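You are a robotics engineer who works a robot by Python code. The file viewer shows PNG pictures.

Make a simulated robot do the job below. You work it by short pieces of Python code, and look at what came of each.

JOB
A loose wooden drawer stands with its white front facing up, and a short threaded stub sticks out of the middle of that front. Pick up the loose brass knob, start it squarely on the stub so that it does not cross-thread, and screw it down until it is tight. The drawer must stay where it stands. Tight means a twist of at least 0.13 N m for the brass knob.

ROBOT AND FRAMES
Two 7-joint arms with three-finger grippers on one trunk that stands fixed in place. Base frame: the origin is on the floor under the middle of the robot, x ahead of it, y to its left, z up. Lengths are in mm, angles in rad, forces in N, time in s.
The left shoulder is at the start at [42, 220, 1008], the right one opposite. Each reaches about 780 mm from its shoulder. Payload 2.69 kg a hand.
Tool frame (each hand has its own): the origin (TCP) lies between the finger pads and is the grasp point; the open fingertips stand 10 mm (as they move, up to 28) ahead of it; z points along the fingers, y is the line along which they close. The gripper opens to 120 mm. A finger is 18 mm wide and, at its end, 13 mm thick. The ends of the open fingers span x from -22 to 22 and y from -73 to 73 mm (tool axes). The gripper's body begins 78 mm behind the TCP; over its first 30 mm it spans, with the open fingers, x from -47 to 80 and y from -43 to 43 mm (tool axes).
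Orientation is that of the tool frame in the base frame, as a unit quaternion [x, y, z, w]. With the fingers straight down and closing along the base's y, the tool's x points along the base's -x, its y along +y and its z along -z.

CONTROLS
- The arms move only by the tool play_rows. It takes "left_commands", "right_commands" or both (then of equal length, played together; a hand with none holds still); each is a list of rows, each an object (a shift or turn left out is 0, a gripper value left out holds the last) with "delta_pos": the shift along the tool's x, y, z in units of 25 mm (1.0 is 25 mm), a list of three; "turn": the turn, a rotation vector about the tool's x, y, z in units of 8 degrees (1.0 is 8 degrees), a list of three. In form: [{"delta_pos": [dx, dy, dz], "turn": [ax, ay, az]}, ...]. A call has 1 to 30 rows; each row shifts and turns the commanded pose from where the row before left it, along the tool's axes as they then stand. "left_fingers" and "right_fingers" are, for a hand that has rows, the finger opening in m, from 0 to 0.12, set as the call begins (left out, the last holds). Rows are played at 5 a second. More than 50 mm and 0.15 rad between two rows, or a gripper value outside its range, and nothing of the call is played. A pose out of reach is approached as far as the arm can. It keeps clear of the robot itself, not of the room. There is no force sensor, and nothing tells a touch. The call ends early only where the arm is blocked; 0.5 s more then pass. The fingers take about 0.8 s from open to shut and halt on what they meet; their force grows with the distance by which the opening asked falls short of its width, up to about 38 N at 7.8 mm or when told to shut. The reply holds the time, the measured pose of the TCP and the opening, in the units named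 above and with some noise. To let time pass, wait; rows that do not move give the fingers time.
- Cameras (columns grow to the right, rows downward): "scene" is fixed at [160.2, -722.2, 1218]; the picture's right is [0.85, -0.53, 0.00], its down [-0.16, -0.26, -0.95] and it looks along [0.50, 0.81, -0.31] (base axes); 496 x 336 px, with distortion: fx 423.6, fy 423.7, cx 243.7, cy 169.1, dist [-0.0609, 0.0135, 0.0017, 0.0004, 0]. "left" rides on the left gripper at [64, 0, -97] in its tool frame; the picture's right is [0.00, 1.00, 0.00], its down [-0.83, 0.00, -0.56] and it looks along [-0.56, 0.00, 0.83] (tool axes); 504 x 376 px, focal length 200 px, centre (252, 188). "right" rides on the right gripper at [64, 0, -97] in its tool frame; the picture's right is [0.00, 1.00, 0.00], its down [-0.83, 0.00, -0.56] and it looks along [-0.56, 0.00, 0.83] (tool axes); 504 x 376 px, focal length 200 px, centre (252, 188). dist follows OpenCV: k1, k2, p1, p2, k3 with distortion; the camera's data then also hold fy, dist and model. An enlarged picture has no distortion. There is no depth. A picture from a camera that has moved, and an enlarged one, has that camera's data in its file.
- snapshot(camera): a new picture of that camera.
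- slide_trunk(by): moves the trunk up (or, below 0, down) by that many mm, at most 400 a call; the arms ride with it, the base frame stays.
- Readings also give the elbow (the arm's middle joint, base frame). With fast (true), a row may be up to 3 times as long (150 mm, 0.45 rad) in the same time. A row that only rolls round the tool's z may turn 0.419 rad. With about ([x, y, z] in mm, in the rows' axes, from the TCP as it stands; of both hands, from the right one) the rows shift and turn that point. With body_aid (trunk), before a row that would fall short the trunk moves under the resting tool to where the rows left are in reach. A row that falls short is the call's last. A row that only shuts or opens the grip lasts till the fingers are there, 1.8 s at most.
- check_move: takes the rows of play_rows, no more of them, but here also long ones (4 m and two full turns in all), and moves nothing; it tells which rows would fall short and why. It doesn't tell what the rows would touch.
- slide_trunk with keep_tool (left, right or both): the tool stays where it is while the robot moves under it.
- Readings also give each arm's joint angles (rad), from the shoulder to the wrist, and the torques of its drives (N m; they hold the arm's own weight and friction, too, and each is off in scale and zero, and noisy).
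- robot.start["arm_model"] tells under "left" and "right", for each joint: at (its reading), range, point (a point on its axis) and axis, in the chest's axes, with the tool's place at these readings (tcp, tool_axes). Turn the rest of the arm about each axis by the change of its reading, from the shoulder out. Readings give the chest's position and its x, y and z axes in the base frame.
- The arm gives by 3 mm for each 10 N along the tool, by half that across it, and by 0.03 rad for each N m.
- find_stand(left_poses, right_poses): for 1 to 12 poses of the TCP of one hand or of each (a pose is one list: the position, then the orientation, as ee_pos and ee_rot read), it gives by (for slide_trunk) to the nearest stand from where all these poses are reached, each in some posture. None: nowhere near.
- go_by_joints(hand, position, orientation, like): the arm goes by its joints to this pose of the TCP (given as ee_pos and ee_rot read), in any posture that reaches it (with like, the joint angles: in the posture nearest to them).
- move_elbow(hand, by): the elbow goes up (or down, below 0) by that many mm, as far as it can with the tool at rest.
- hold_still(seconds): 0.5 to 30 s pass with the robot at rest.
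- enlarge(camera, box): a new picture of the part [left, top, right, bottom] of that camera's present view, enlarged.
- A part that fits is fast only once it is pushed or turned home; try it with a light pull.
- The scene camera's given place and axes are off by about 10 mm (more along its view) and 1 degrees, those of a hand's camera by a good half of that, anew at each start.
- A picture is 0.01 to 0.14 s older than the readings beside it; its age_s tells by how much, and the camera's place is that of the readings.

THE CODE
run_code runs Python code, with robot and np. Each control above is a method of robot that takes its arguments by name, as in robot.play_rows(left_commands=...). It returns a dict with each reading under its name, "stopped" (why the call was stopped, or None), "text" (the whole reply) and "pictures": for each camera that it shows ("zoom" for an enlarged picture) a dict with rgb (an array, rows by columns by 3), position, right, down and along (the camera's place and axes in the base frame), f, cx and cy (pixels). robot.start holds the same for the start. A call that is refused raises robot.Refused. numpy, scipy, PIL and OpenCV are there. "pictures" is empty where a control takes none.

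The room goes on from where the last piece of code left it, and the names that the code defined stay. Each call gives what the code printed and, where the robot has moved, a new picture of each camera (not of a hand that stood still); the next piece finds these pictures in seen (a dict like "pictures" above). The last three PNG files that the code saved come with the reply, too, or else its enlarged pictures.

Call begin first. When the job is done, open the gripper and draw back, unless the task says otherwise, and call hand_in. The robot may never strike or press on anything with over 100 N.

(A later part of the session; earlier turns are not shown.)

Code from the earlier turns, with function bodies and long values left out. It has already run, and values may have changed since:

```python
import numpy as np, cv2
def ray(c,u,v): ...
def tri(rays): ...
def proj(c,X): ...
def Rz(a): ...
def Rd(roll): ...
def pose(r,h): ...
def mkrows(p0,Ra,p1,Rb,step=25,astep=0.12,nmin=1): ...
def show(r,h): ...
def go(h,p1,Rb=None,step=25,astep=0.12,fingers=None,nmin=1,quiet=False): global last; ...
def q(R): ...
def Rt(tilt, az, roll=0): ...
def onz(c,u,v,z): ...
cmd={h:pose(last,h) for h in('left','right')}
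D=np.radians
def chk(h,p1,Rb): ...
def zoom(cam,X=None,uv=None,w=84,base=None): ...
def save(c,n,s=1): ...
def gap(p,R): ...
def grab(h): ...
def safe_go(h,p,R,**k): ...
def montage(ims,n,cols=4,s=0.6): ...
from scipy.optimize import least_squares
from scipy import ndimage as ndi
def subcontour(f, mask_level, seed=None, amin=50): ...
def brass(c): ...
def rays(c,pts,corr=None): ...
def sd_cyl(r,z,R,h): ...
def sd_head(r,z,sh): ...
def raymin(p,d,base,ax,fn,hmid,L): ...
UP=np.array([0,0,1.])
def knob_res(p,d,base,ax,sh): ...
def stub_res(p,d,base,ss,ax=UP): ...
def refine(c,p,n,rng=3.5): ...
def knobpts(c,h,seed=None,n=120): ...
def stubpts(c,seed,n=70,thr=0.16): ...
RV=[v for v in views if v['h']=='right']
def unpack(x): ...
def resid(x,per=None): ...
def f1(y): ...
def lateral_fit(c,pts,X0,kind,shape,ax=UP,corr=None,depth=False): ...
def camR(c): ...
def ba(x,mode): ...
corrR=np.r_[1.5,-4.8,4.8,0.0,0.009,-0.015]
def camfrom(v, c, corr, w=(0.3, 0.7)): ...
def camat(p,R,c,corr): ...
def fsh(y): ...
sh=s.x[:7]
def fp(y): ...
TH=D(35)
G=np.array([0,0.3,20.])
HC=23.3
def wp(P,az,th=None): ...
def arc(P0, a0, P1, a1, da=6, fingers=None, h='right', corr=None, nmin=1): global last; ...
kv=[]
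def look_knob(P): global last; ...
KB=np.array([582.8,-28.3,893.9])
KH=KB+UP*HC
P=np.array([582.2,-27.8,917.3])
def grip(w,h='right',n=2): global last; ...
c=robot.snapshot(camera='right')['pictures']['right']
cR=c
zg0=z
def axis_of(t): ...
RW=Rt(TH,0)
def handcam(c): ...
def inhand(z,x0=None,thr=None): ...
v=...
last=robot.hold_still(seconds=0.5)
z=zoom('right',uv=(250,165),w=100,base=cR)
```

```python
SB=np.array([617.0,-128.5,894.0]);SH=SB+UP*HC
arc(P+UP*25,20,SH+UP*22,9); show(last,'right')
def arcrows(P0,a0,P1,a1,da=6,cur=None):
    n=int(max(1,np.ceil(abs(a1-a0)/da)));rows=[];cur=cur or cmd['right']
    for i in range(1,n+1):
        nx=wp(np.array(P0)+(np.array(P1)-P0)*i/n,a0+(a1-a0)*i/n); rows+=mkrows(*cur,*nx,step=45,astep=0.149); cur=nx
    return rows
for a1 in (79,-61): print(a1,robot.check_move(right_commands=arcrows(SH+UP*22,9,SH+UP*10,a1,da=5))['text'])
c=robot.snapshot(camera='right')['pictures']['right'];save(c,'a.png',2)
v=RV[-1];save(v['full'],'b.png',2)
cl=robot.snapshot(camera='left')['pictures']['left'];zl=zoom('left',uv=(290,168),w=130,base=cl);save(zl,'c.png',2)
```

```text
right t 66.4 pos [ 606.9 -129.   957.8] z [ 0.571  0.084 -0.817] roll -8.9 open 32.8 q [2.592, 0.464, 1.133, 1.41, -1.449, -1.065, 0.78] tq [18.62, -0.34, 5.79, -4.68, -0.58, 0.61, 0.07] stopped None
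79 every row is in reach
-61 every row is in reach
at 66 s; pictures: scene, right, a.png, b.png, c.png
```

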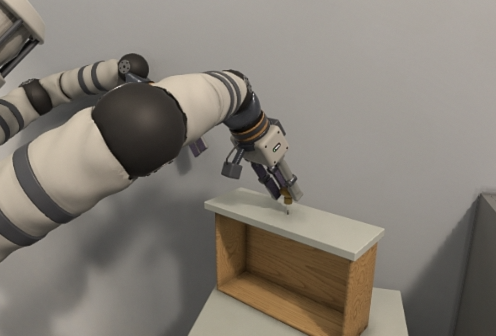

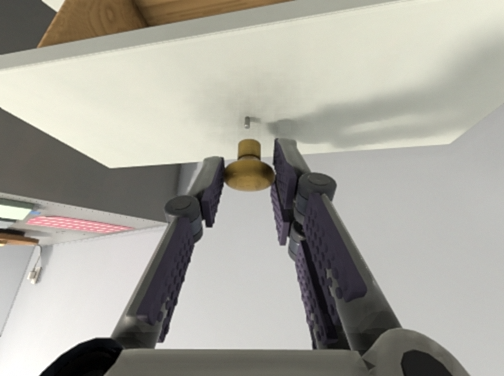

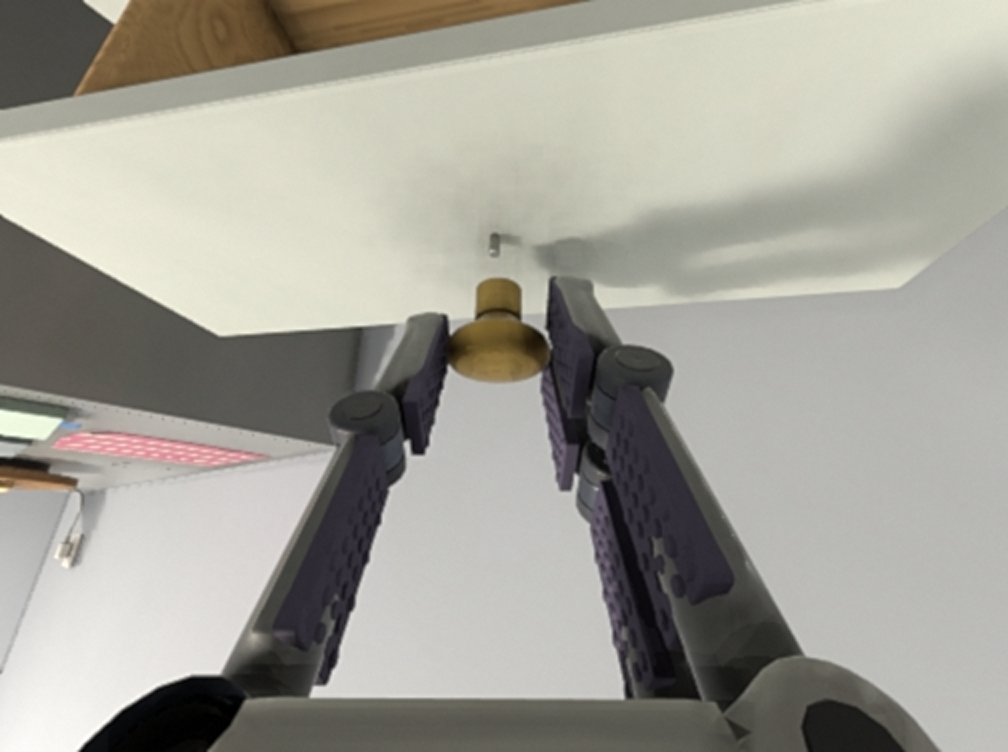

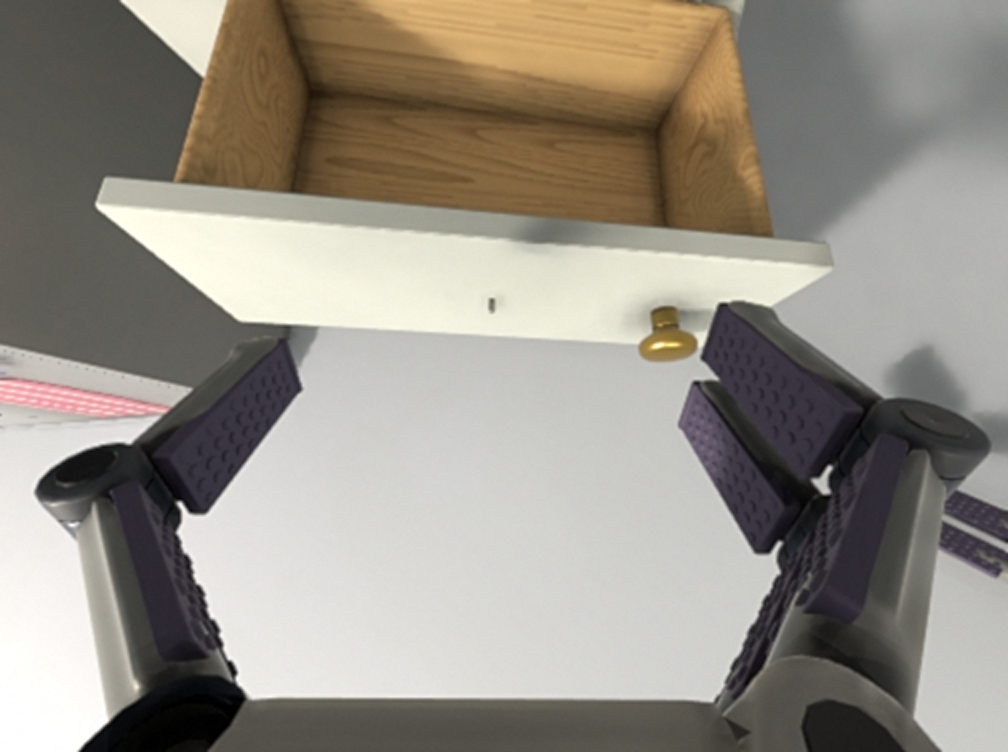

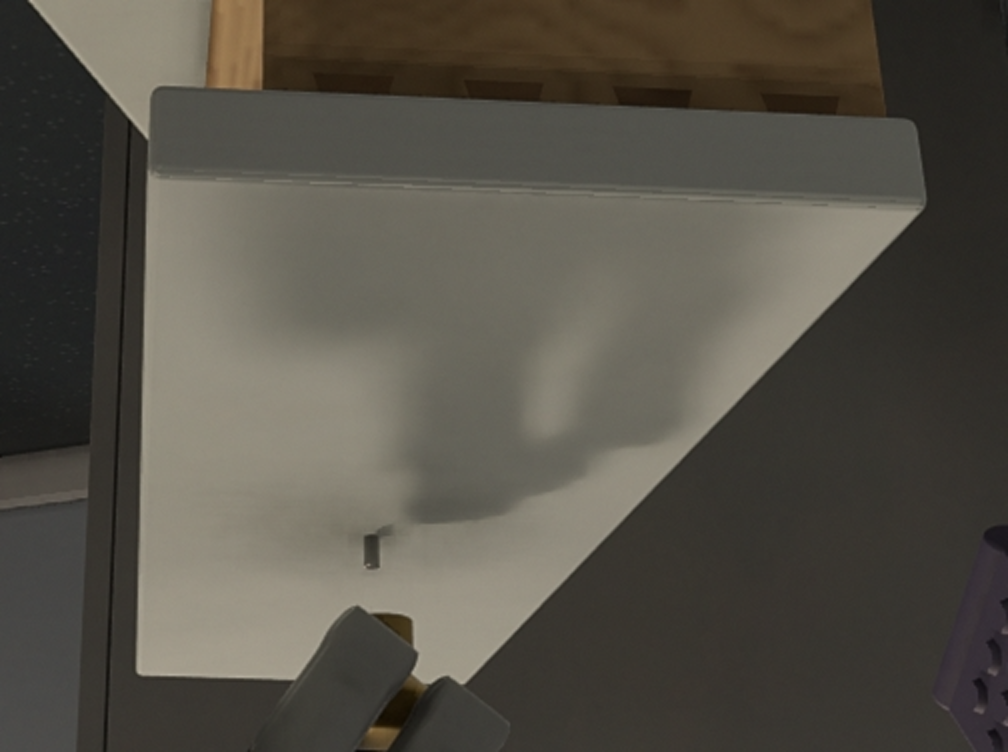

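```python
cb=camfrom(RV[-1],RV[-1]['full'],corrR);ca_=camat(*cmd['right'],c,corrR)
NR=onz(cb,48,103.5,894);NL=onz(cb,416.5,133.5,894);FR=onz(ca_,109.5,168,894);FL=onz(ca_,450.5,144,894)
print(NR.round(1),NL.round(1),FR.round(1),FL.round(1),onz(cb,120,160.5,894).round(1))
print([np.linalg.norm(a-b).round(1) for a,b in((NR,NL),(FR,FL),(NR,FR),(NL,FL))],(NR+NL+FR+FL)/4,np.degrees(np.arctan2(*(NR+FR-NL-FL)[1::-1])))
def stub_look(plot=None):
    global last
    cc=camat(*cmd['right'],cR,corrR)
    z=zoom('right',uv=proj(cc,SB+UP*10),base=cR,w=84); cz=camat(*cmd['right'],z,corrR)
    return z,cz
sv=[];a=9;Ph=SH+UP*20
go('right',*wp(Ph,9),quiet=True)
for a1 in (9,45,75,60,45,25,9,-10,-30,-50):
    if a1!=a: arc(Ph,a,Ph,a1)
    a=a1; last=robot.hold_still(seconds=0.5)
    z,cz=stub_look(); zs=robot.enlarge(camera='scene',box=[247,175,330,231])['pictures']['zoom']
    sv.append(dict(a=a,z=z,cz=cz,zs=zs,pose=pose(last,'right'),cmd=cmd['right'],tq=last['right_joint torques']));print(a,last['right_joint angles'],last['right_elbow'],(pose(last,'right')[0]-cmd['right'][0]).round(1))
montage([v['z']['rgb'] for v in sv],'a.png');montage([v['zs']['rgb'] for v in sv],'b.png')
```

```text
[ 615.9 -304.4  894. ] [508.3   6.2 894. ] [ 722.  -267.1  894. ] [615.9  44.2 894. ] [ 723.3 -267.4  894. ]
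[np.float64(328.7), np.float64(328.8), np.float64(112.5), np.float64(114.1)] [ 615.5271278  -130.29286159  894.        ] -71.02874830035783
9 [2.592, 0.468, 1.129, 1.421, -1.452, -1.059, 0.787] [277.8, -328.0, 1133.0] [-0.3  0.3  1.3]
45 [2.412, 0.576, 1.353, 1.208, -1.147, -1.103, -0.187] [287.6, -356.2, 1088.4] [-0.3  0.2  1.4]
75 [2.279, 0.33, 1.496, 0.536, -0.909, -1.508, -1.052] [322.0, -288.2, 1066.9] [0.4 1.  1.2]
60 [2.313, 0.518, 1.47, 0.972, -1.031, -1.26, -0.602] [301.1, -339.4, 1075.7] [ 0.1 -0.   1.7]
45 [2.396, 0.576, 1.356, 1.199, -1.143, -1.101, -0.202] [284.8, -357.3, 1089.3] [0.4 0.5 1.8]
25 [2.519, 0.553, 1.218, 1.377, -1.339, -1.026, 0.367] [279.6, -351.2, 1113.6] [-1.   0.1  0.7]
9 [2.599, 0.463, 1.114, 1.412, -1.433, -1.047, 0.775] [278.0, -328.4, 1133.3] [ 0.6 -0.1  2. ]
-10 [2.625, 0.319, 1.052, 1.36, -1.491, -1.164, 1.171] [282.3, -286.9, 1147.4] [0.9 1.3 1.1]
-30 [2.602, 0.141, 1.012, 1.161, -1.449, -1.337, 1.436] [296.3, -241.4, 1144.2] [0.1 1.1 1.8]
-50 [2.513, -0.08, 0.948, 0.773, -1.365, -1.539, 1.566] [308.0, -176.0, 1119.5] [0.6 0.9 2.4]
at 83 s; pictures: scene, right, a.png, b.png
```

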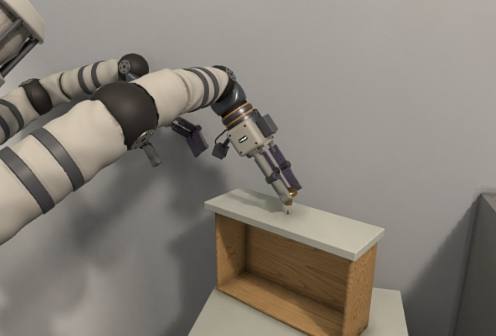

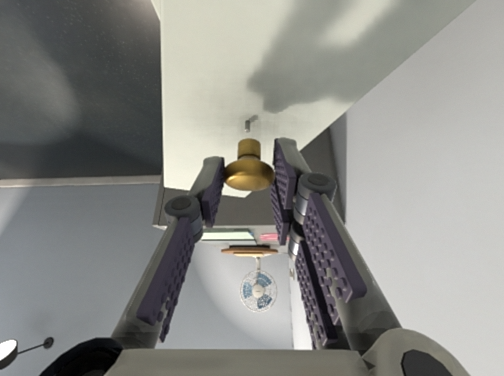

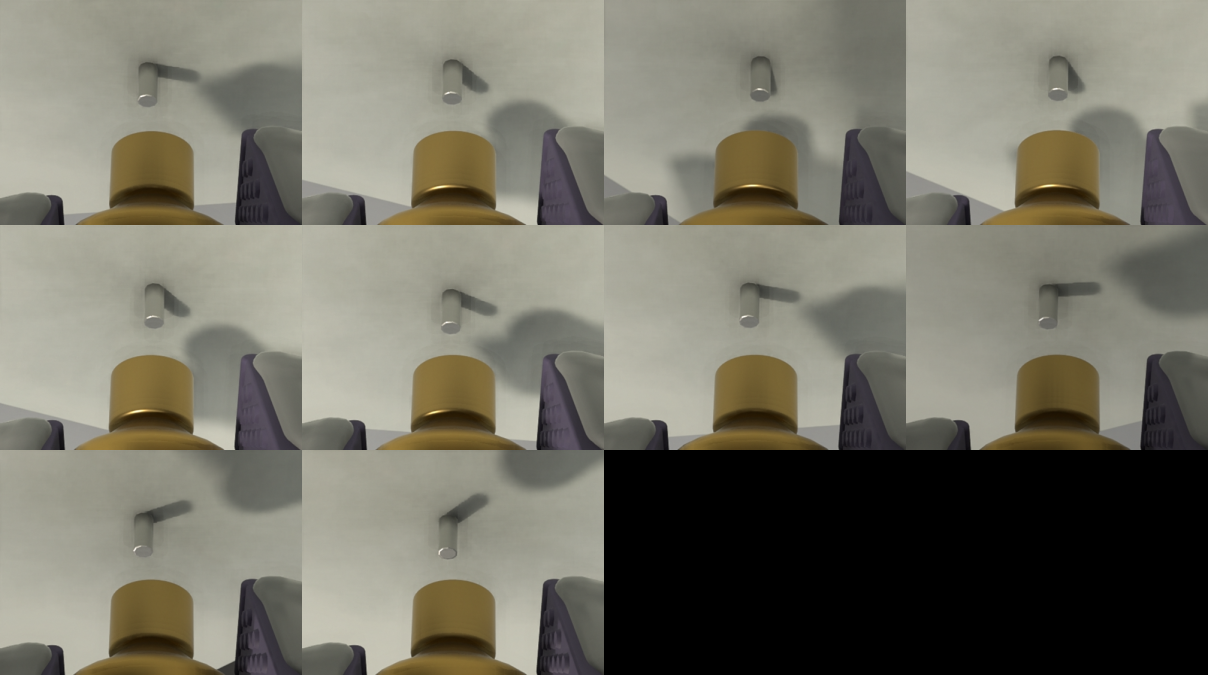

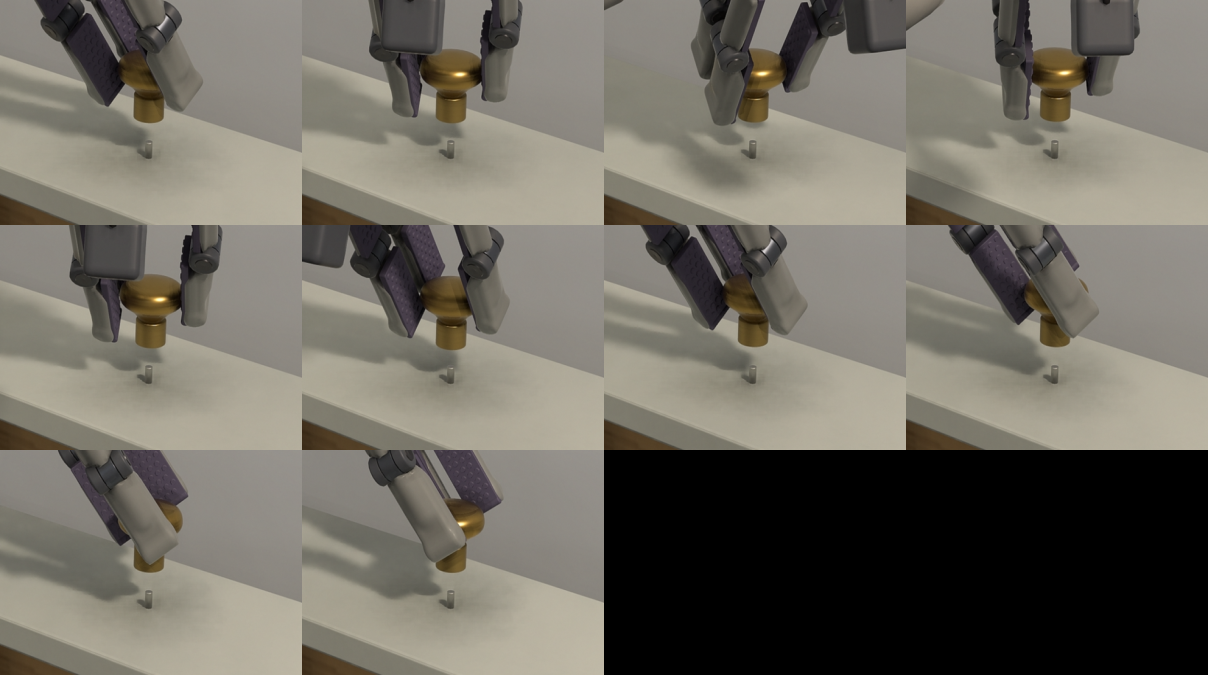

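```python
def model_edges(c,base,R_,H_,ax=UP,n=60,rng=4.0):
    # outline of a cylinder, moved to the nearest colour edge
    e1=np.cross(ax,[1,0,0]);e1/=np.linalg.norm(e1);e2=np.cross(ax,e1);t=np.linspace(0,2*np.pi,120,endpoint=False)
    ring=np.outer(np.cos(t),e1)*R_+np.outer(np.sin(t),e2)*R_
    uv=np.array([proj(c,base+r+ax*h) for h in(0,H_) for r in ring],np.float32)
    hull=cv2.convexHull(uv)[:,0,:];hull=np.vstack([hull,hull[:1]]);s=np.r_[0,np.cumsum(np.linalg.norm(np.diff(hull,axis=0),axis=1))]
    si=np.arange(0,s[-1],0.25);p=np.c_[np.interp(si,s,hull[:,0]),np.interp(si,s,hull[:,1])]
    return refine(c,p,n,rng)
def fit_stub(cz,X0,ss,rng=(12,5,3)):
    X=np.array(X0,float)
    for r_ in rng:
        pts=model_edges(cz,X,ss[0],ss[1],n=80,rng=r_)
        X,e=lateral_fit(cz,pts,X,'stub',ss)
    return X,e,pts
ss=np.array([2.0,8.5])
ims=[]
for v in sv:
    v['sb'],e,v['sp']=fit_stub(v['cz'],SB,ss)
def fss(y):
    out=[]
    for i,v in enumerate(sv):
        p,d=rays(v['cz'],v['sp']);out.append(stub_res(p,d,v['sb']+v['cz']['right']*y[2+2*i]+v['cz']['down']*y[3+2*i],y[:2]))
    return np.concatenate(out)
for it in range(2):
    s=least_squares(fss,np.r_[ss,np.zeros(20)],loss='cauchy',f_scale=0.1,max_nfev=30);ss=s.x[:2];print(ss,np.median(np.abs(s.fun)))
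    for v in sv: v['sb'],v['e'],v['sp']=fit_stub(v['cz'],v['sb'],ss,rng=(4,3))
for v in sv:
    Rh=Rz(D(v['a']));dl=Rh.T@(v['sb']-SB)
    p=v['cz']['position'];d=v['sb']-p;flat=p+d*(894-p[2])/d[2]
    print(v['a'],'hand frame',dl.round(2),'on z=894',flat.round(2),round(v['e'],3))
    im=v['z']['rgb'].copy()
    for x,y in v['sp']: im[int(y),int(x)]=(255,0,0)
    ims.append(cv2.resize(im[60:210,150:350],(504,376),interpolation=cv2.INTER_NEAREST))
montage(ims,'a.png')
print(tri([(v['cz']['position'],(v['sb']-v['cz']['position'])/np.linalg.norm(v['sb']-v['cz']['position'])) for v in sv]))
```

```text
[1.88750949 8.20798038] 0.06571151275789511
[1.89042639 8.05906044] 0.05409649855755849
9 hand frame [-0.33 -0.9  -0.4 ] on z=894 [ 616.34 -129.5   894.  ] 0.037
45 hand frame [-0.64 -0.42 -0.78] on z=894 [ 616.17 -129.9   894.  ] 0.036
75 hand frame [0.13 0.8  0.15] on z=894 [ 616.31 -127.99  894.  ] 0.112
60 hand frame [-0.17 -0.04 -0.21] on z=894 [ 616.82 -128.88  894.  ] 0.102
45 hand frame [-0.78  0.37 -0.95] on z=894 [ 615.39 -129.58  894.  ] 0.031
25 hand frame [-0.09 -0.61 -0.11] on z=894 [ 617.05 -129.15  894.  ] 0.042
9 hand frame [-0.86 -1.37 -1.02] on z=894 [ 615.16 -130.15  894.  ] 0.031
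-10 hand frame [-0.74  0.11 -0.9 ] on z=894 [ 615.23 -128.07  894.  ] 0.127
-30 hand frame [-0.69  0.42 -0.84] on z=894 [ 615.74 -127.29  894.  ] 0.155
-50 hand frame [-0.1  -1.26 -0.11] on z=894 [ 615.88 -129.13  894.  ] 0.083
(array([ 616.4809891 , -128.95554029,  893.55623868]), [0.560708141591592, 0.5145083016220051, 1.000105484133421, 0.5543013972778181, 0.5468098830588775, 0.7479237566114281, 1.1777649691136869, 0.8458602018274454, 1.2287183725867528, 0.6038646169290055])
at 83 s; pictures: a.png
```

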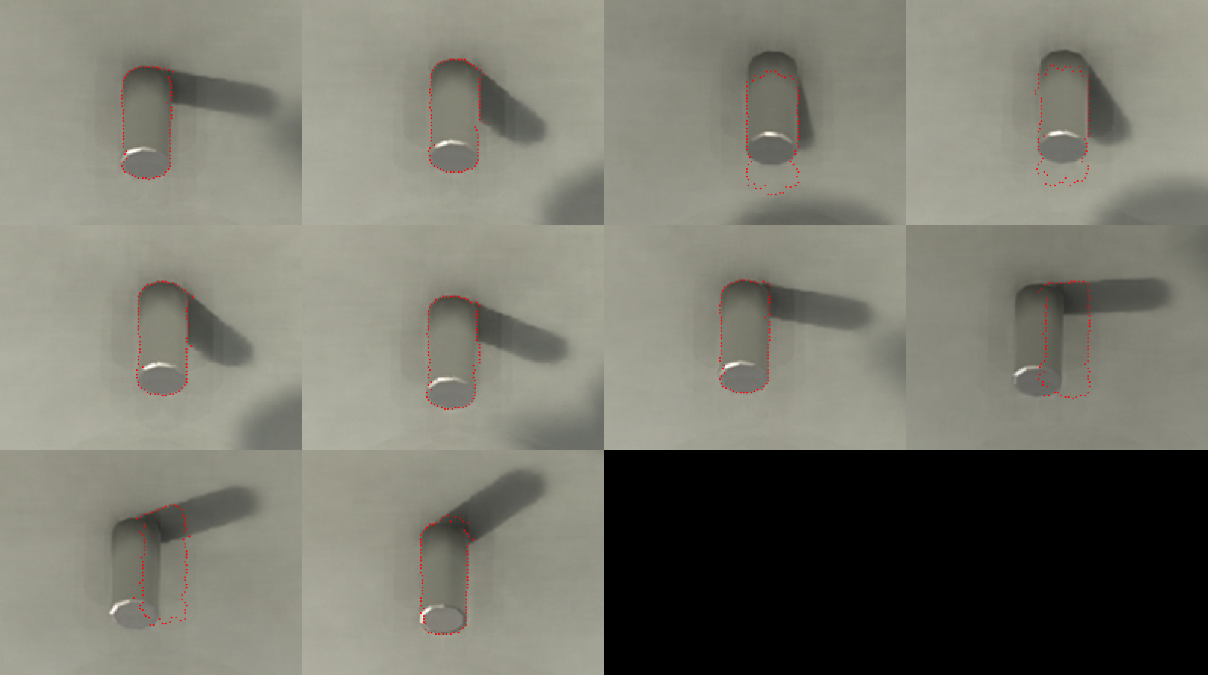

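```python
def outline(c,base,R_,H_,ax=UP,n=80):
    e1=np.cross(ax,[1,0,0]);e1/=np.linalg.norm(e1);e2=np.cross(ax,e1);t=np.linspace(0,2*np.pi,90,endpoint=False)
    ring=np.outer(np.cos(t),e1)*R_+np.outer(np.sin(t),e2)*R_
    uv=np.array([proj(c,base+r+ax*h) for h in(0,H_) for r in ring],np.float32)
    hull=cv2.convexHull(uv)[:,0,:];hull=np.vstack([hull,hull[:1]]);s=np.r_[0,np.cumsum(np.linalg.norm(np.diff(hull,axis=0),axis=1))]
    si=np.linspace(0,s[-1],n,endpoint=False);p=np.c_[np.interp(si,s,hull[:,0]),np.interp(si,s,hull[:,1])]
    tt=np.roll(p,-1,0)-np.roll(p,1,0);nr=np.c_[tt[:,1],-tt[:,0]];nr/=np.linalg.norm(nr,axis=1)[:,None]
    if ((p-p.mean(0))*nr).sum()<0: nr=-nr
    return p,nr
def search(c,base,R_,H_,rng=30,sel=None):
    p,nr=outline(c,base,R_,H_)
    if sel is not None: m=sel(p,nr);p,nr=p[m],nr[m]
    g=cv2.GaussianBlur(c['rgb'].astype(np.float32)[...,2],(0,0),1.0);gy,gx=np.gradient(g)
    def score(du,dv):
        U=p[:,0]-.5+du[...,None];V=p[:,1]-.5+dv[...,None]
        s=ndi.map_coordinates(gx,[V,U],order=1,mode='nearest')*nr[:,0]+ndi.map_coordinates(gy,[V,U],order=1,mode='nearest')*nr[:,1]
        return np.tanh(s/8).mean(-1)
    du,dv=np.meshgrid(np.arange(-rng,rng+1.),np.arange(-rng,rng+1.));s=score(du,dv);i=np.unravel_index(s.argmax(),s.shape);u0,v0=du[i],dv[i]
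    du,dv=np.meshgrid(u0+np.arange(-1.5,1.5,.1),v0+np.arange(-1.5,1.5,.1));s=score(du,dv);i=np.unravel_index(s.argmax(),s.shape)
    k=((base+UP*H_/2-c['position'])@c['along'])/c['f']
    return base+c['right']*du[i]*k+c['down']*dv[i]*k,s[i],p+[du[i],dv[i]]
ss=np.array([1.92,8.05]);ims=[]
for v in sv:
    X,sc_,pp=search(v['cz'],SB,*ss);v['sb'],v['e'],v['sp']=fit_stub(v['cz'],X,ss,rng=(2.5,))
    Rh=Rz(D(v['a']));p=v['cz']['position'];d=v['sb']-p;flat=p+d*(893.2-p[2])/d[2];v['flat']=flat
    print(v['a'],'hand frame',(Rh.T@(v['sb']-SB)).round(2),'on z=893.2',flat.round(2),round(v['e'],3),round(sc_,2))
T=tri([(v['cz']['position'],(v['sb']-v['cz']['position'])/np.linalg.norm(v['sb']-v['cz']['position'])) for v in sv]);print(T)
# scene camera: shift it so that it sees the stub where the hand camera does
def scene_cam(z): 
    o=dict(z);o['position']=z['position']+dS;return o
dS=np.zeros(3);SB1=T[0]
z=sv[0]['zs'];p,d=ray(z,247,250);dS=SB1+UP*4-(p+d*((SB1+UP*4-p)@d))
X,sc_,pp=search(scene_cam(z),SB1,*ss,rng=8);dS+=SB1-X;print('dS',dS,sc_)
for v in sv:
    cs_=scene_cam(v['zs']);Xs,s1,pp=search(cs_,SB1,*ss,rng=6)
    Xn,s2,pn=search(cs_,SB1+UP*20,7.84,11.9,rng=12,sel=lambda p,nr:nr[:,1]>-0.3)
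    vv=Xs-cs_['position'];e1=np.cross(vv,UP);e1/=np.linalg.norm(e1);e2=np.cross(e1,vv);e2/=np.linalg.norm(e2)
    print(v['a'],'stub',((Xs-SB1)@e1).round(2),'neck right of stub',((Xn-Xs)@e1).round(2),'up',((Xn-Xs)@e2/e2[2]).round(2),round(s2,2))
    im=v['zs']['rgb'].copy()
    for x,y in np.vstack([pp,pn]): im[int(y),int(x)]=(255,0,0)
    ims.append(cv2.resize(im[130:280,150:350],(504,376),interpolation=cv2.INTER_NEAREST))
montage(ims,'a.png');print(e1)
```

```text
9 hand frame [-0.19 -0.91 -0.51] on z=893.2 [ 617.3  -129.38  893.2 ] 0.042 0.51
45 hand frame [-0.37 -0.42 -0.99] on z=893.2 [ 616.87 -129.23  893.2 ] 0.039 0.42
75 hand frame [-0.61  0.78 -1.57] on z=893.2 [ 615.85 -129.78  893.2 ] 0.034 0.43
60 hand frame [-0.64 -0.08 -1.67] on z=893.2 [ 616.22 -129.98  893.2 ] 0.029 0.33
45 hand frame [-0.46  0.36 -1.19] on z=893.2 [ 616.08 -128.89  893.2 ] 0.025 0.43
25 hand frame [-0.05 -0.61 -0.15] on z=893.2 [ 617.94 -128.75  893.2 ] 0.053 0.43
9 hand frame [-0.48 -1.38 -1.31] on z=893.2 [ 616.13 -130.02  893.2 ] 0.043 0.56
-10 hand frame [-0.41 -2.02 -1.07] on z=893.2 [ 615.93 -130.36  893.2 ] 0.038 0.5
-30 hand frame [-0.19 -1.75 -0.53] on z=893.2 [ 616.24 -130.09  893.2 ] 0.068 0.44
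-50 hand frame [-0.02 -1.27 -0.09] on z=893.2 [ 616.56 -129.97  893.2 ] 0.068 0.52
(array([ 616.0170749 , -129.80314123,  893.70476105]), [0.5203849019650324, 0.31889806392268777, 0.4337974554651829, 0.49466968378374415, 0.6017235137770143, 1.0156063801372246, 0.4042141014907152, 0.6737189989433853, 0.21780618475497154, 0.3290572910386272])
dS [-3.98317197 12.01790375 14.08859675] 0.2224378403130963
9 stub 0.01 neck right of stub -0.54 up 20.86 0.33
45 stub 0.11 neck right of stub -0.55 up 18.24 0.49
75 stub 0.07 neck right of stub -0.19 up 22.06 0.52
60 stub 0.11 neck right of stub -0.5 up 20.68 0.64
45 stub 0.11 neck right of stub 0.43 up 18.29 0.5
25 stub 0.11 neck right of stub -0.42 up 22.05 0.47
9 stub 0.07 neck right of stub -0.45 up 22.05 0.32
-10 stub 0.07 neck right of stub -0.48 up 22.04 0.29
-30 stub 0.11 neck right of stub -0.39 up 22.05 0.37
-50 stub 0.11 neck right of stub -0.41 up 21.94 0.29
[ 0.7837371  -0.62109272  0.        ]
at 83 s; pictures: a.png
```

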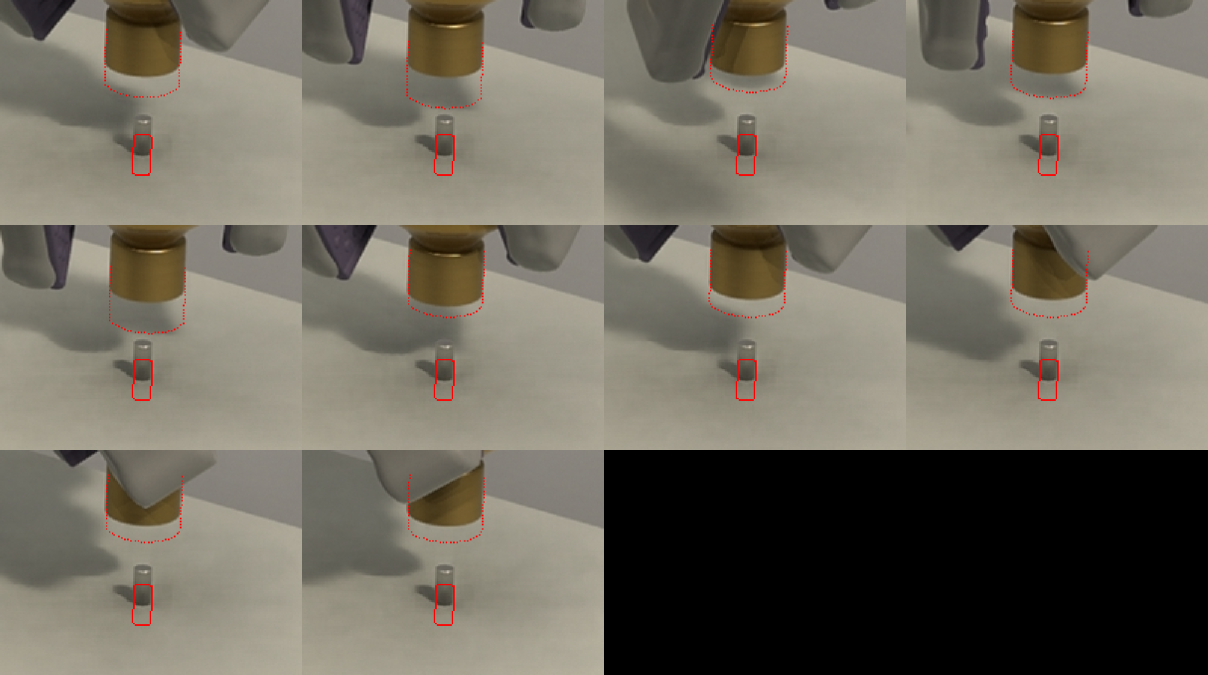

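```python
SB=SB1.copy();G0=G.copy();G=G0+RW.T@np.array([0.3,0.26,-0.45]);print(G)
z=sv[0]['zs'];p,d=ray(z,244.6,220);dS=SB+UP*4-(p+d*((SB+UP*4-p)@d))
X,sc_,pp=search(scene_cam(z),SB,*ss,rng=3);dS+=SB-X;print('dS',dS,sc_)
vv=SB-scene_cam(z)['position'];E1=np.cross(vv,UP);E1/=np.linalg.norm(E1);E2=np.cross(E1,vv);E2/=np.linalg.norm(E2)
def scene_meas(zs,h0):
    cs_=scene_cam(zs)
    if h0>5: Xs,s1,pp=search(cs_,SB,*ss,rng=4,sel=lambda p,nr:(p[:,1]>p[:,1].max()-(2.2+min(h0-3.5,8))*2.8))
    else: Xs,s1,pp=SB,0,np.zeros((0,2))
    Xn,s2,pn=search(cs_,SB+UP*h0,7.84,11.9,rng=8,sel=lambda p,nr:nr[:,1]>-0.3)
    im=zs['rgb'].copy()
    for x,y in np.vstack([pp,pn]): im[int(y),int(x)]=(255,0,0)
    return dict(stub_r=round((Xs-SB)@E1,2),stub_u=round((Xs-SB)@E2/E2[2],2),neck_r=round((Xn-SB)@E1,2),neck_h=round((Xn-SB)@E2/E2[2],2),s=(round(s1,2),round(s2,2))),im
for v in sv: print(v['a'],scene_meas(v['zs'],20)[0])
BOX={'R':[320,212,403,268],'L':[195,180,278,236],'B':[310,280,393,336]}
def dshots(): return {k:robot.enlarge(camera='scene',box=b)['pictures']['zoom']['rgb'] for k,b in BOX.items()}
dref=dshots();montage(list(dref.values()),'c.png',3,0.8)
SH=SB+UP*HC;Pc=SH+UP*10.5
go('right',*wp(Pc,-50),step=3);last=robot.hold_still(seconds=0.5)
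def zs_(): return robot.enlarge(camera='scene',box=[247,175,330,231])['pictures']['zoom']
def zr_(): return robot.enlarge(camera='right',box=[200,122,300,197])['pictures']['zoom']
m,im=scene_meas(zs_(),10.5);print(m);save(im,'a.png',2)
zr=zr_();save(zr,'b.png',2)
```

```text
[1.23637831e-02 5.60000000e-01 2.05406914e+01]
dS [-6.0320283   9.52609464  8.43376823] 0.6917857685088995
9 {'stub_r': np.float64(0.0), 'stub_u': np.float64(0.0), 'neck_r': np.float64(-1.01), 'neck_h': np.float64(20.78), 's': (np.float64(0.69), np.float64(0.98))}
45 {'stub_r': np.float64(-0.03), 'stub_u': np.float64(0.03), 'neck_r': np.float64(-0.6), 'neck_h': np.float64(20.91), 's': (np.float64(0.8), np.float64(0.99))}
75 {'stub_r': np.float64(-0.04), 'stub_u': np.float64(0.1), 'neck_r': np.float64(-0.1), 'neck_h': np.float64(21.21), 's': (np.float64(0.87), np.float64(0.81))}
60 {'stub_r': np.float64(-0.03), 'stub_u': np.float64(0.07), 'neck_r': np.float64(-0.4), 'neck_h': np.float64(21.69), 's': (np.float64(0.82), np.float64(0.99))}
45 {'stub_r': np.float64(-0.03), 'stub_u': np.float64(0.07), 'neck_r': np.float64(0.29), 'neck_h': np.float64(20.92), 's': (np.float64(0.8), np.float64(0.99))}
25 {'stub_r': np.float64(0.01), 'stub_u': np.float64(-0.21), 'neck_r': np.float64(-0.51), 'neck_h': np.float64(20.04), 's': (np.float64(0.53), np.float64(0.99))}
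9 {'stub_r': np.float64(0.0), 'stub_u': np.float64(0.0), 'neck_r': np.float64(-0.74), 'neck_h': np.float64(21.32), 's': (np.float64(0.71), np.float64(0.99))}
-10 {'stub_r': np.float64(-0.03), 'stub_u': np.float64(0.07), 'neck_r': np.float64(-0.8), 'neck_h': np.float64(21.28), 's': (np.float64(0.84), np.float64(0.82))}
-30 {'stub_r': np.float64(-0.03), 'stub_u': np.float64(0.07), 'neck_r': np.float64(-0.57), 'neck_h': np.float64(20.91), 's': (np.float64(0.83), np.float64(0.86))}
-50 {'stub_r': np.float64(-0.03), 'stub_u': np.float64(0.07), 'neck_r': np.float64(-0.47), 'neck_h': np.float64(20.88), 's': (np.float64(0.8), np.float64(0.78))}
right t 84.5 pos [ 609.9 -121.6  945.9] z [ 0.37  -0.441 -0.818] roll 50.3 open 32.3 q [2.512, -0.063, 0.937, 0.82, -1.367, -1.518, 1.597] tq [19.73, 3.19, 2.38, -5.3, -0.94, 0.07, 0.04] stopped None
{'stub_r': np.float64(0.16), 'stub_u': np.float64(0.01), 'neck_r': np.float64(0.22), 'neck_h': np.float64(10.76), 's': (np.float64(0.39), np.float64(0.68))}
at 85 s; pictures: scene, right, c.png, a.png, b.png
```

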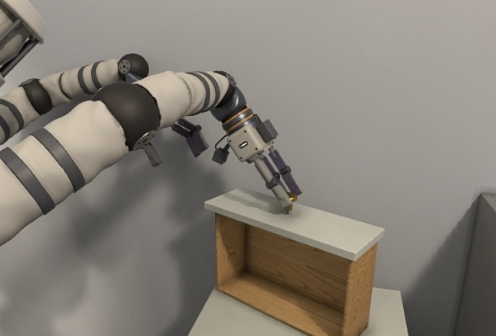

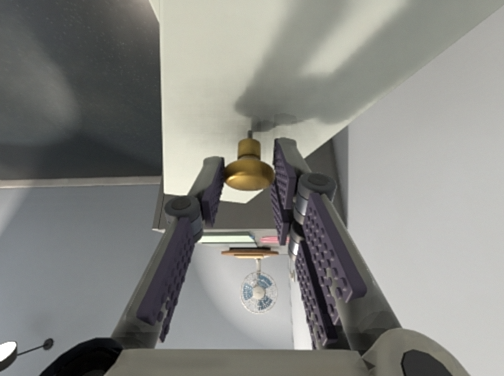

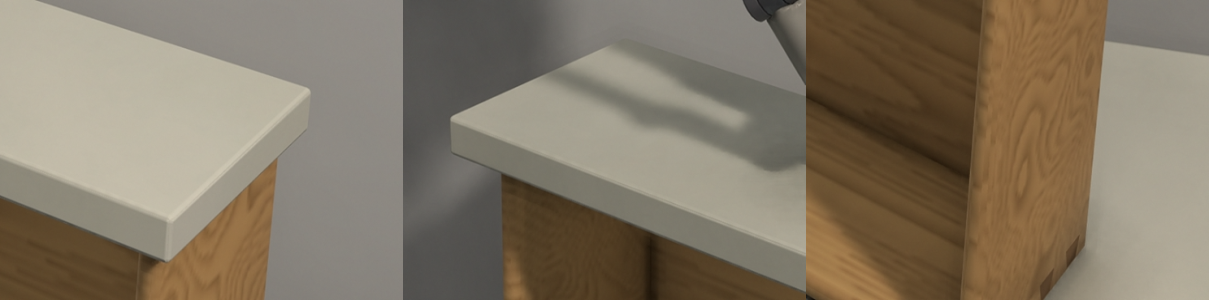

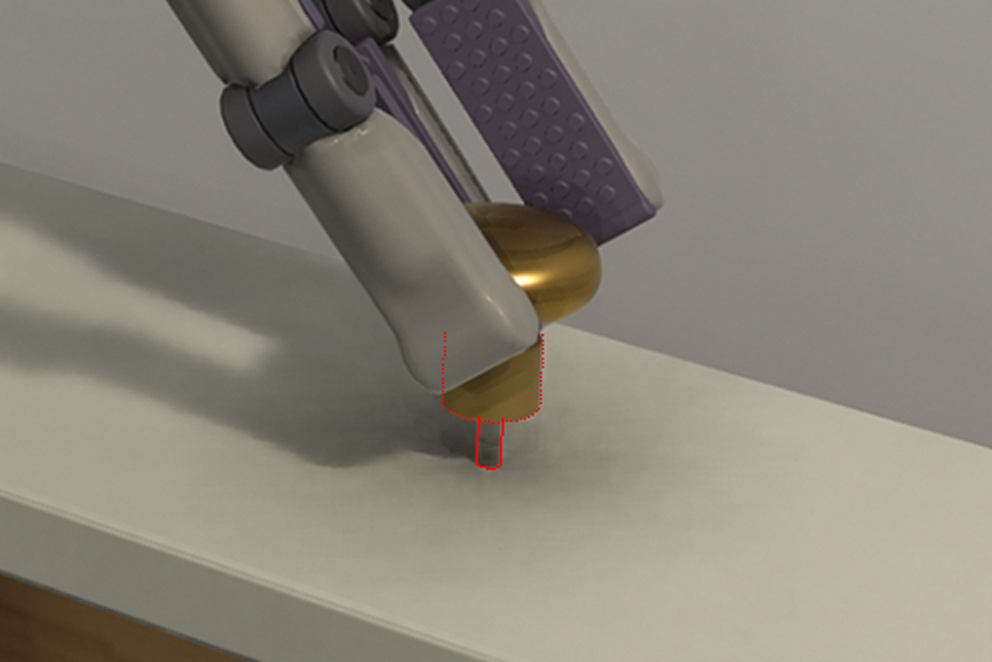

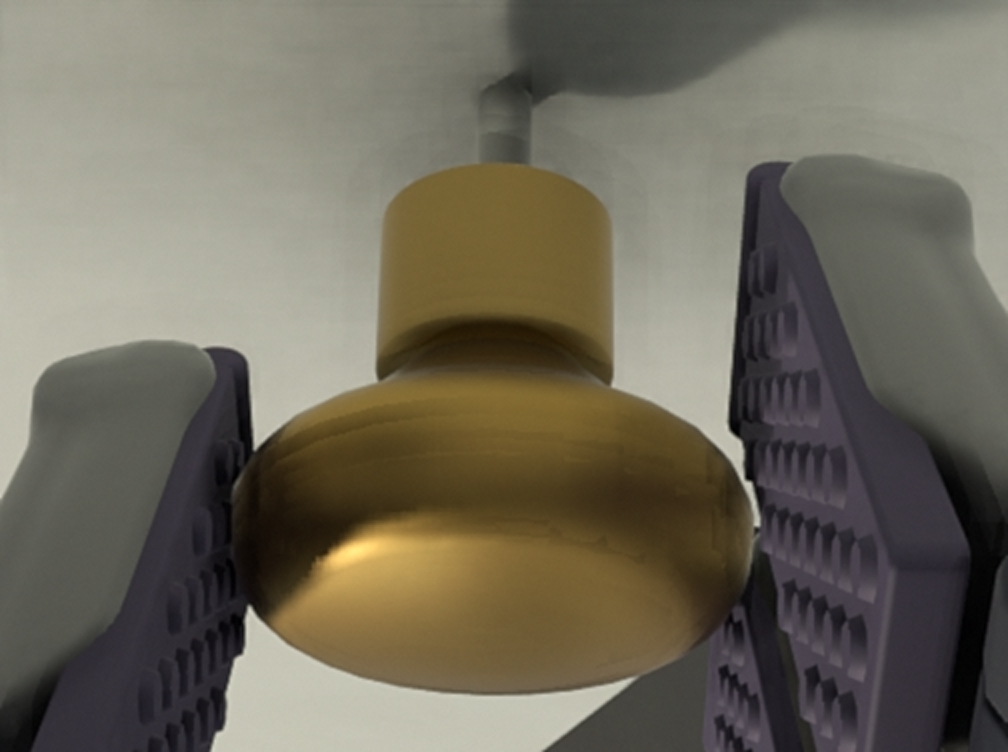

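```python
def handcam(c): return camat(-RW@G,RW,c,corrR)
def hand_meas(zr,h0,stub=True):
    x,e=inhand(zr);foot=x[:3]-axis_of(np.radians(x[3:5]))*HC;hc=handcam(zr);o=dict(knob=x,e=e)
    im=zr['rgb'].copy()
    if stub:
        vtop=proj(hc,foot+[-7.84,0,0])[1]
        Xs,s,pp=search(hc,np.array([0,0,-HC-h0]),*ss,rng=14,sel=lambda p,nr:p[:,1]<vtop-5)
        o.update(stub_y=round(float(Xs[1]-foot[1]),2),s=round(float(s),2))
        dd=Xs-hc['position'];Xv=hc['position']+dd*(foot[0]-hc['position'][0])/dd[0];o['gap']=round(float(foot[2]-Xv[2]),2)
        for u,v in pp: im[int(v),int(u)]=(255,0,0)
    return o,im
def both(h0,name=None,stub=True):
    global last
    last=robot.hold_still(seconds=0.5)
    m,i1=scene_meas(zs_(),h0);o,i2=hand_meas(zr_(),h0,stub)
    print('  scene',{k:(float(v) if k!='s' else tuple(map(float,v))) for k,v in m.items()},'\n  hand',o,'tq',last['right_joint torques'],'open',last['right_opening'])
    im=np.hstack([cv2.resize(i1[120:270,145:346],(504,376),interpolation=cv2.INTER_CUBIC),i2])
    if name: save(im,name)
    return m,o,im
def hy(a): return Rz(D(a))@np.array([0,1.,0])
def hx(a): return Rz(D(a))@np.array([1.,0,0])
m,o,i0=both(10.5)
Pc=Pc+hy(-50)*0.4-UP*1.7
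go('right',*wp(Pc,-50),nmin=2,quiet=True)
m,o,i1=both(8.8)
save(np.vstack([i0,i1]),'a.png')
```

```text
scene {'stub_r': 0.16, 'stub_u': 0.01, 'neck_r': 0.18, 'neck_h': 10.82, 's': (0.39, 0.68)} 
  hand {'knob': array([-0.04, -0.05, -0.22,  0.28,  0.09]), 'e': 0.023, 'stub_y': 0.43, 's': 0.44, 'gap': 11.27} tq [19.73, 3.73, 2.2, -5.42, -0.99, 0.04, 0.0] open 32.3
  scene {'stub_r': 0.32, 'stub_u': 0.02, 'neck_r': 0.14, 'neck_h': 9.54, 's': (0.45, 0.64)} 
  hand {'knob': array([-0.06, -0.06, -0.22,  0.28,  0.07]), 'e': 0.025, 'stub_y': 0.33, 's': 0.39, 'gap': 6.75} tq [19.68, 3.89, 2.04, -5.46, -0.94, 0.07, 0.05] open 32.3
at 87 s; pictures: scene, a.png
```

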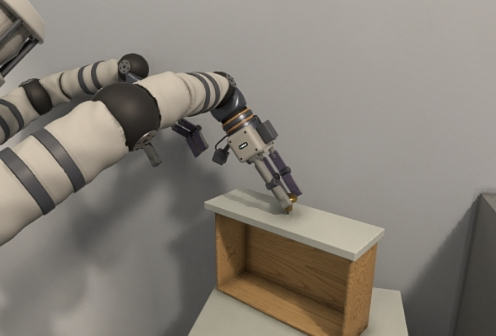

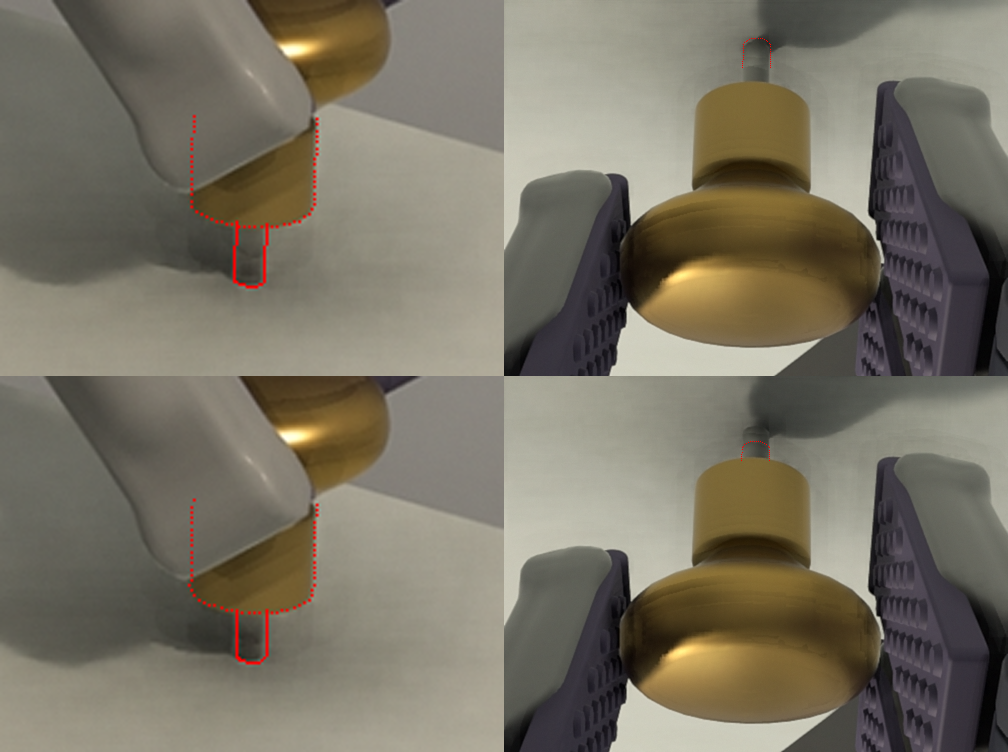

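```python
ims=[]
Pc=Pc+hy(-50)*0.3
for dz,h0 in((1.2,8.3),(1.0,7.6),(1.0,7.2)):
    Pc=Pc-UP*dz; go('right',*wp(Pc,-50),nmin=2,quiet=True); print('cmd h',round(Pc[2]-SH[2],2))
    m,o,im=both(h0);ims.append(im)
save(np.vstack(ims),'a.png')
```

```text
cmd h 7.6
  scene {'stub_r': 0.32, 'stub_u': 0.12, 'neck_r': -0.81, 'neck_h': 8.64, 's': (0.45, 0.56)} 
  hand {'knob': array([-0.08, -0.07, -0.21,  0.3 ,  0.05]), 'e': 0.029, 'stub_y': 0.59, 's': 0.48, 'gap': 7.4} tq [19.54, 4.26, 2.26, -5.54, -0.95, 0.06, 0.08] open 32.3
cmd h 6.6
  scene {'stub_r': -0.9, 'stub_u': -0.08, 'neck_r': 0.28, 'neck_h': 7.72, 's': (0.34, 0.51)} 
  hand {'knob': array([-0.08, -0.07, -0.21,  0.32,  0.06]), 'e': 0.028, 'stub_y': 0.25, 's': 0.23, 'gap': 8.95} tq [19.89, 4.06, 2.04, -5.27, -0.96, 0.03, 0.0] open 32.3
cmd h 5.6
  scene {'stub_r': 1.28, 'stub_u': 0.03, 'neck_r': -0.27, 'neck_h': 7.57, 's': (0.37, 0.49)} 
  hand {'knob': array([-0.11, -0.08, -0.19,  0.35,  0.02]), 'e': 0.029, 'stub_y': -0.01, 's': 0.32, 'gap': 6.71} tq [19.81, 3.99, 2.24, -5.51, -0.93, 0.03, 0.05] open 32.3
at 90 s; pictures: scene, a.png
```

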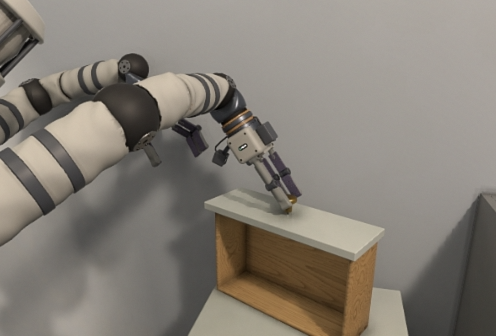

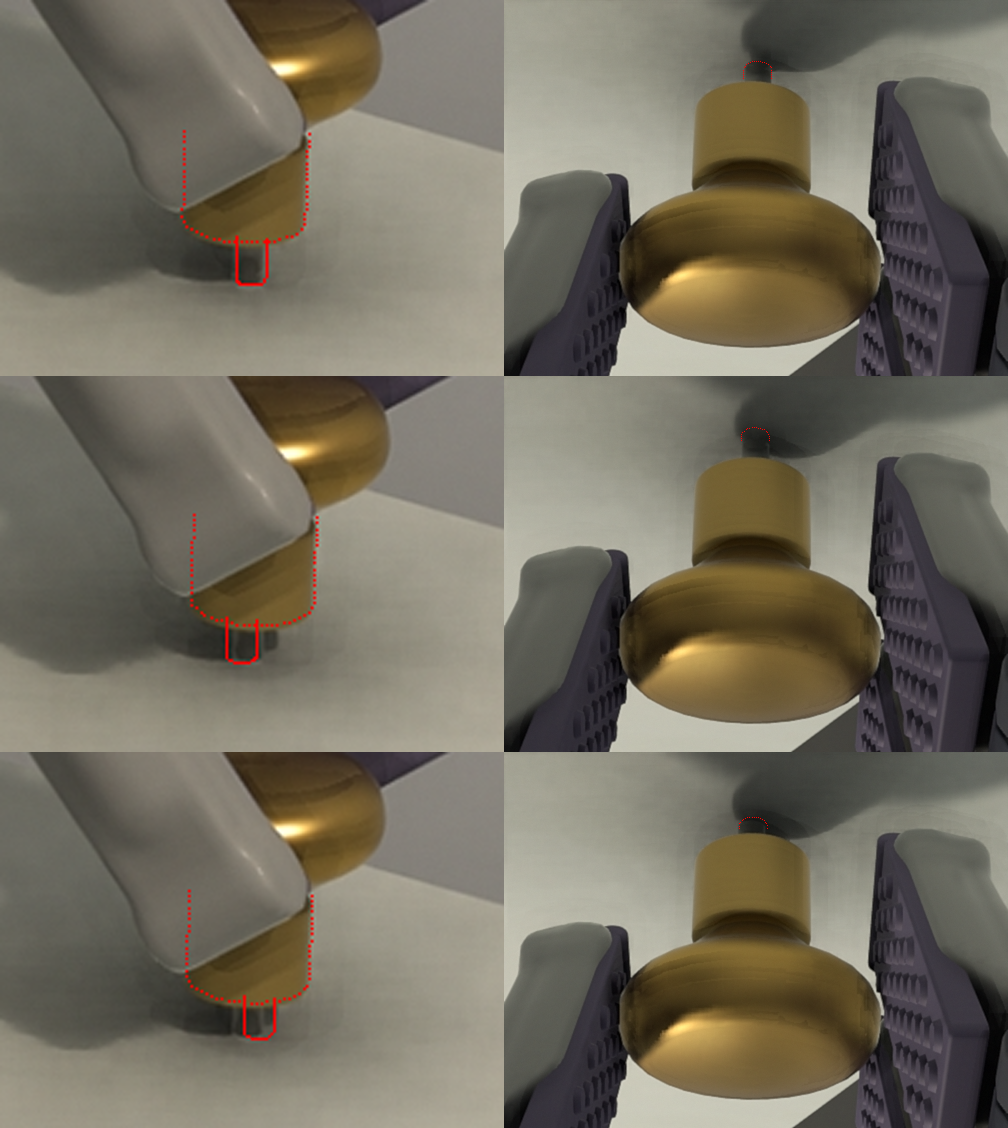

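```python
def tq(n=6,h='right'):
    global last
    a=[]
    for i in range(n): last=robot.hold_still(seconds=0.5);a.append(last[h+'_joint torques'])
    return np.mean(a,0).round(3)
ims=[];print(tq())
for dz,h0 in((0.8,6.8),(0.8,6.4)):
    Pc=Pc-UP*dz; go('right',*wp(Pc,-50),nmin=2,quiet=True); print('cmd h',round(Pc[2]-SH[2],2))
    m,o,im=both(h0);ims.append(im);print(tq())
save(np.vstack(ims),'a.png')
```

```text
[19.86   3.697  2.27  -5.327 -0.968  0.048  0.035]
cmd h 4.8
  scene {'stub_r': -1.18, 'stub_u': -0.24, 'neck_r': -0.25, 'neck_h': 6.54, 's': (0.32, 0.43)} 
  hand {'knob': array([-0.12, -0.08, -0.19,  0.4 ,  0.04]), 'e': 0.026, 'stub_y': -2.05, 's': 0.28, 'gap': 7.79} tq [19.68, 4.03, 2.33, -5.5, -0.96, 0.04, 0.03] open 32.3
[19.825  3.74   2.387 -5.375 -0.945  0.023  0.03 ]
cmd h 4.0
  scene {'stub_r': -1.73, 'stub_u': -0.97, 'neck_r': -0.47, 'neck_h': 3.08, 's': (0.34, 0.44)} 
  hand {'knob': array([-0.18, -0.07, -0.17,  0.47,  0.04]), 'e': 0.029, 'stub_y': -0.22, 's': 0.3, 'gap': 6.65} tq [19.81, 4.16, 1.94, -5.47, -0.93, 0.01, 0.05] open 32.3
[19.832  3.665  2.517 -5.385 -0.955  0.045  0.033]
at 101 s; pictures: scene, a.png
```

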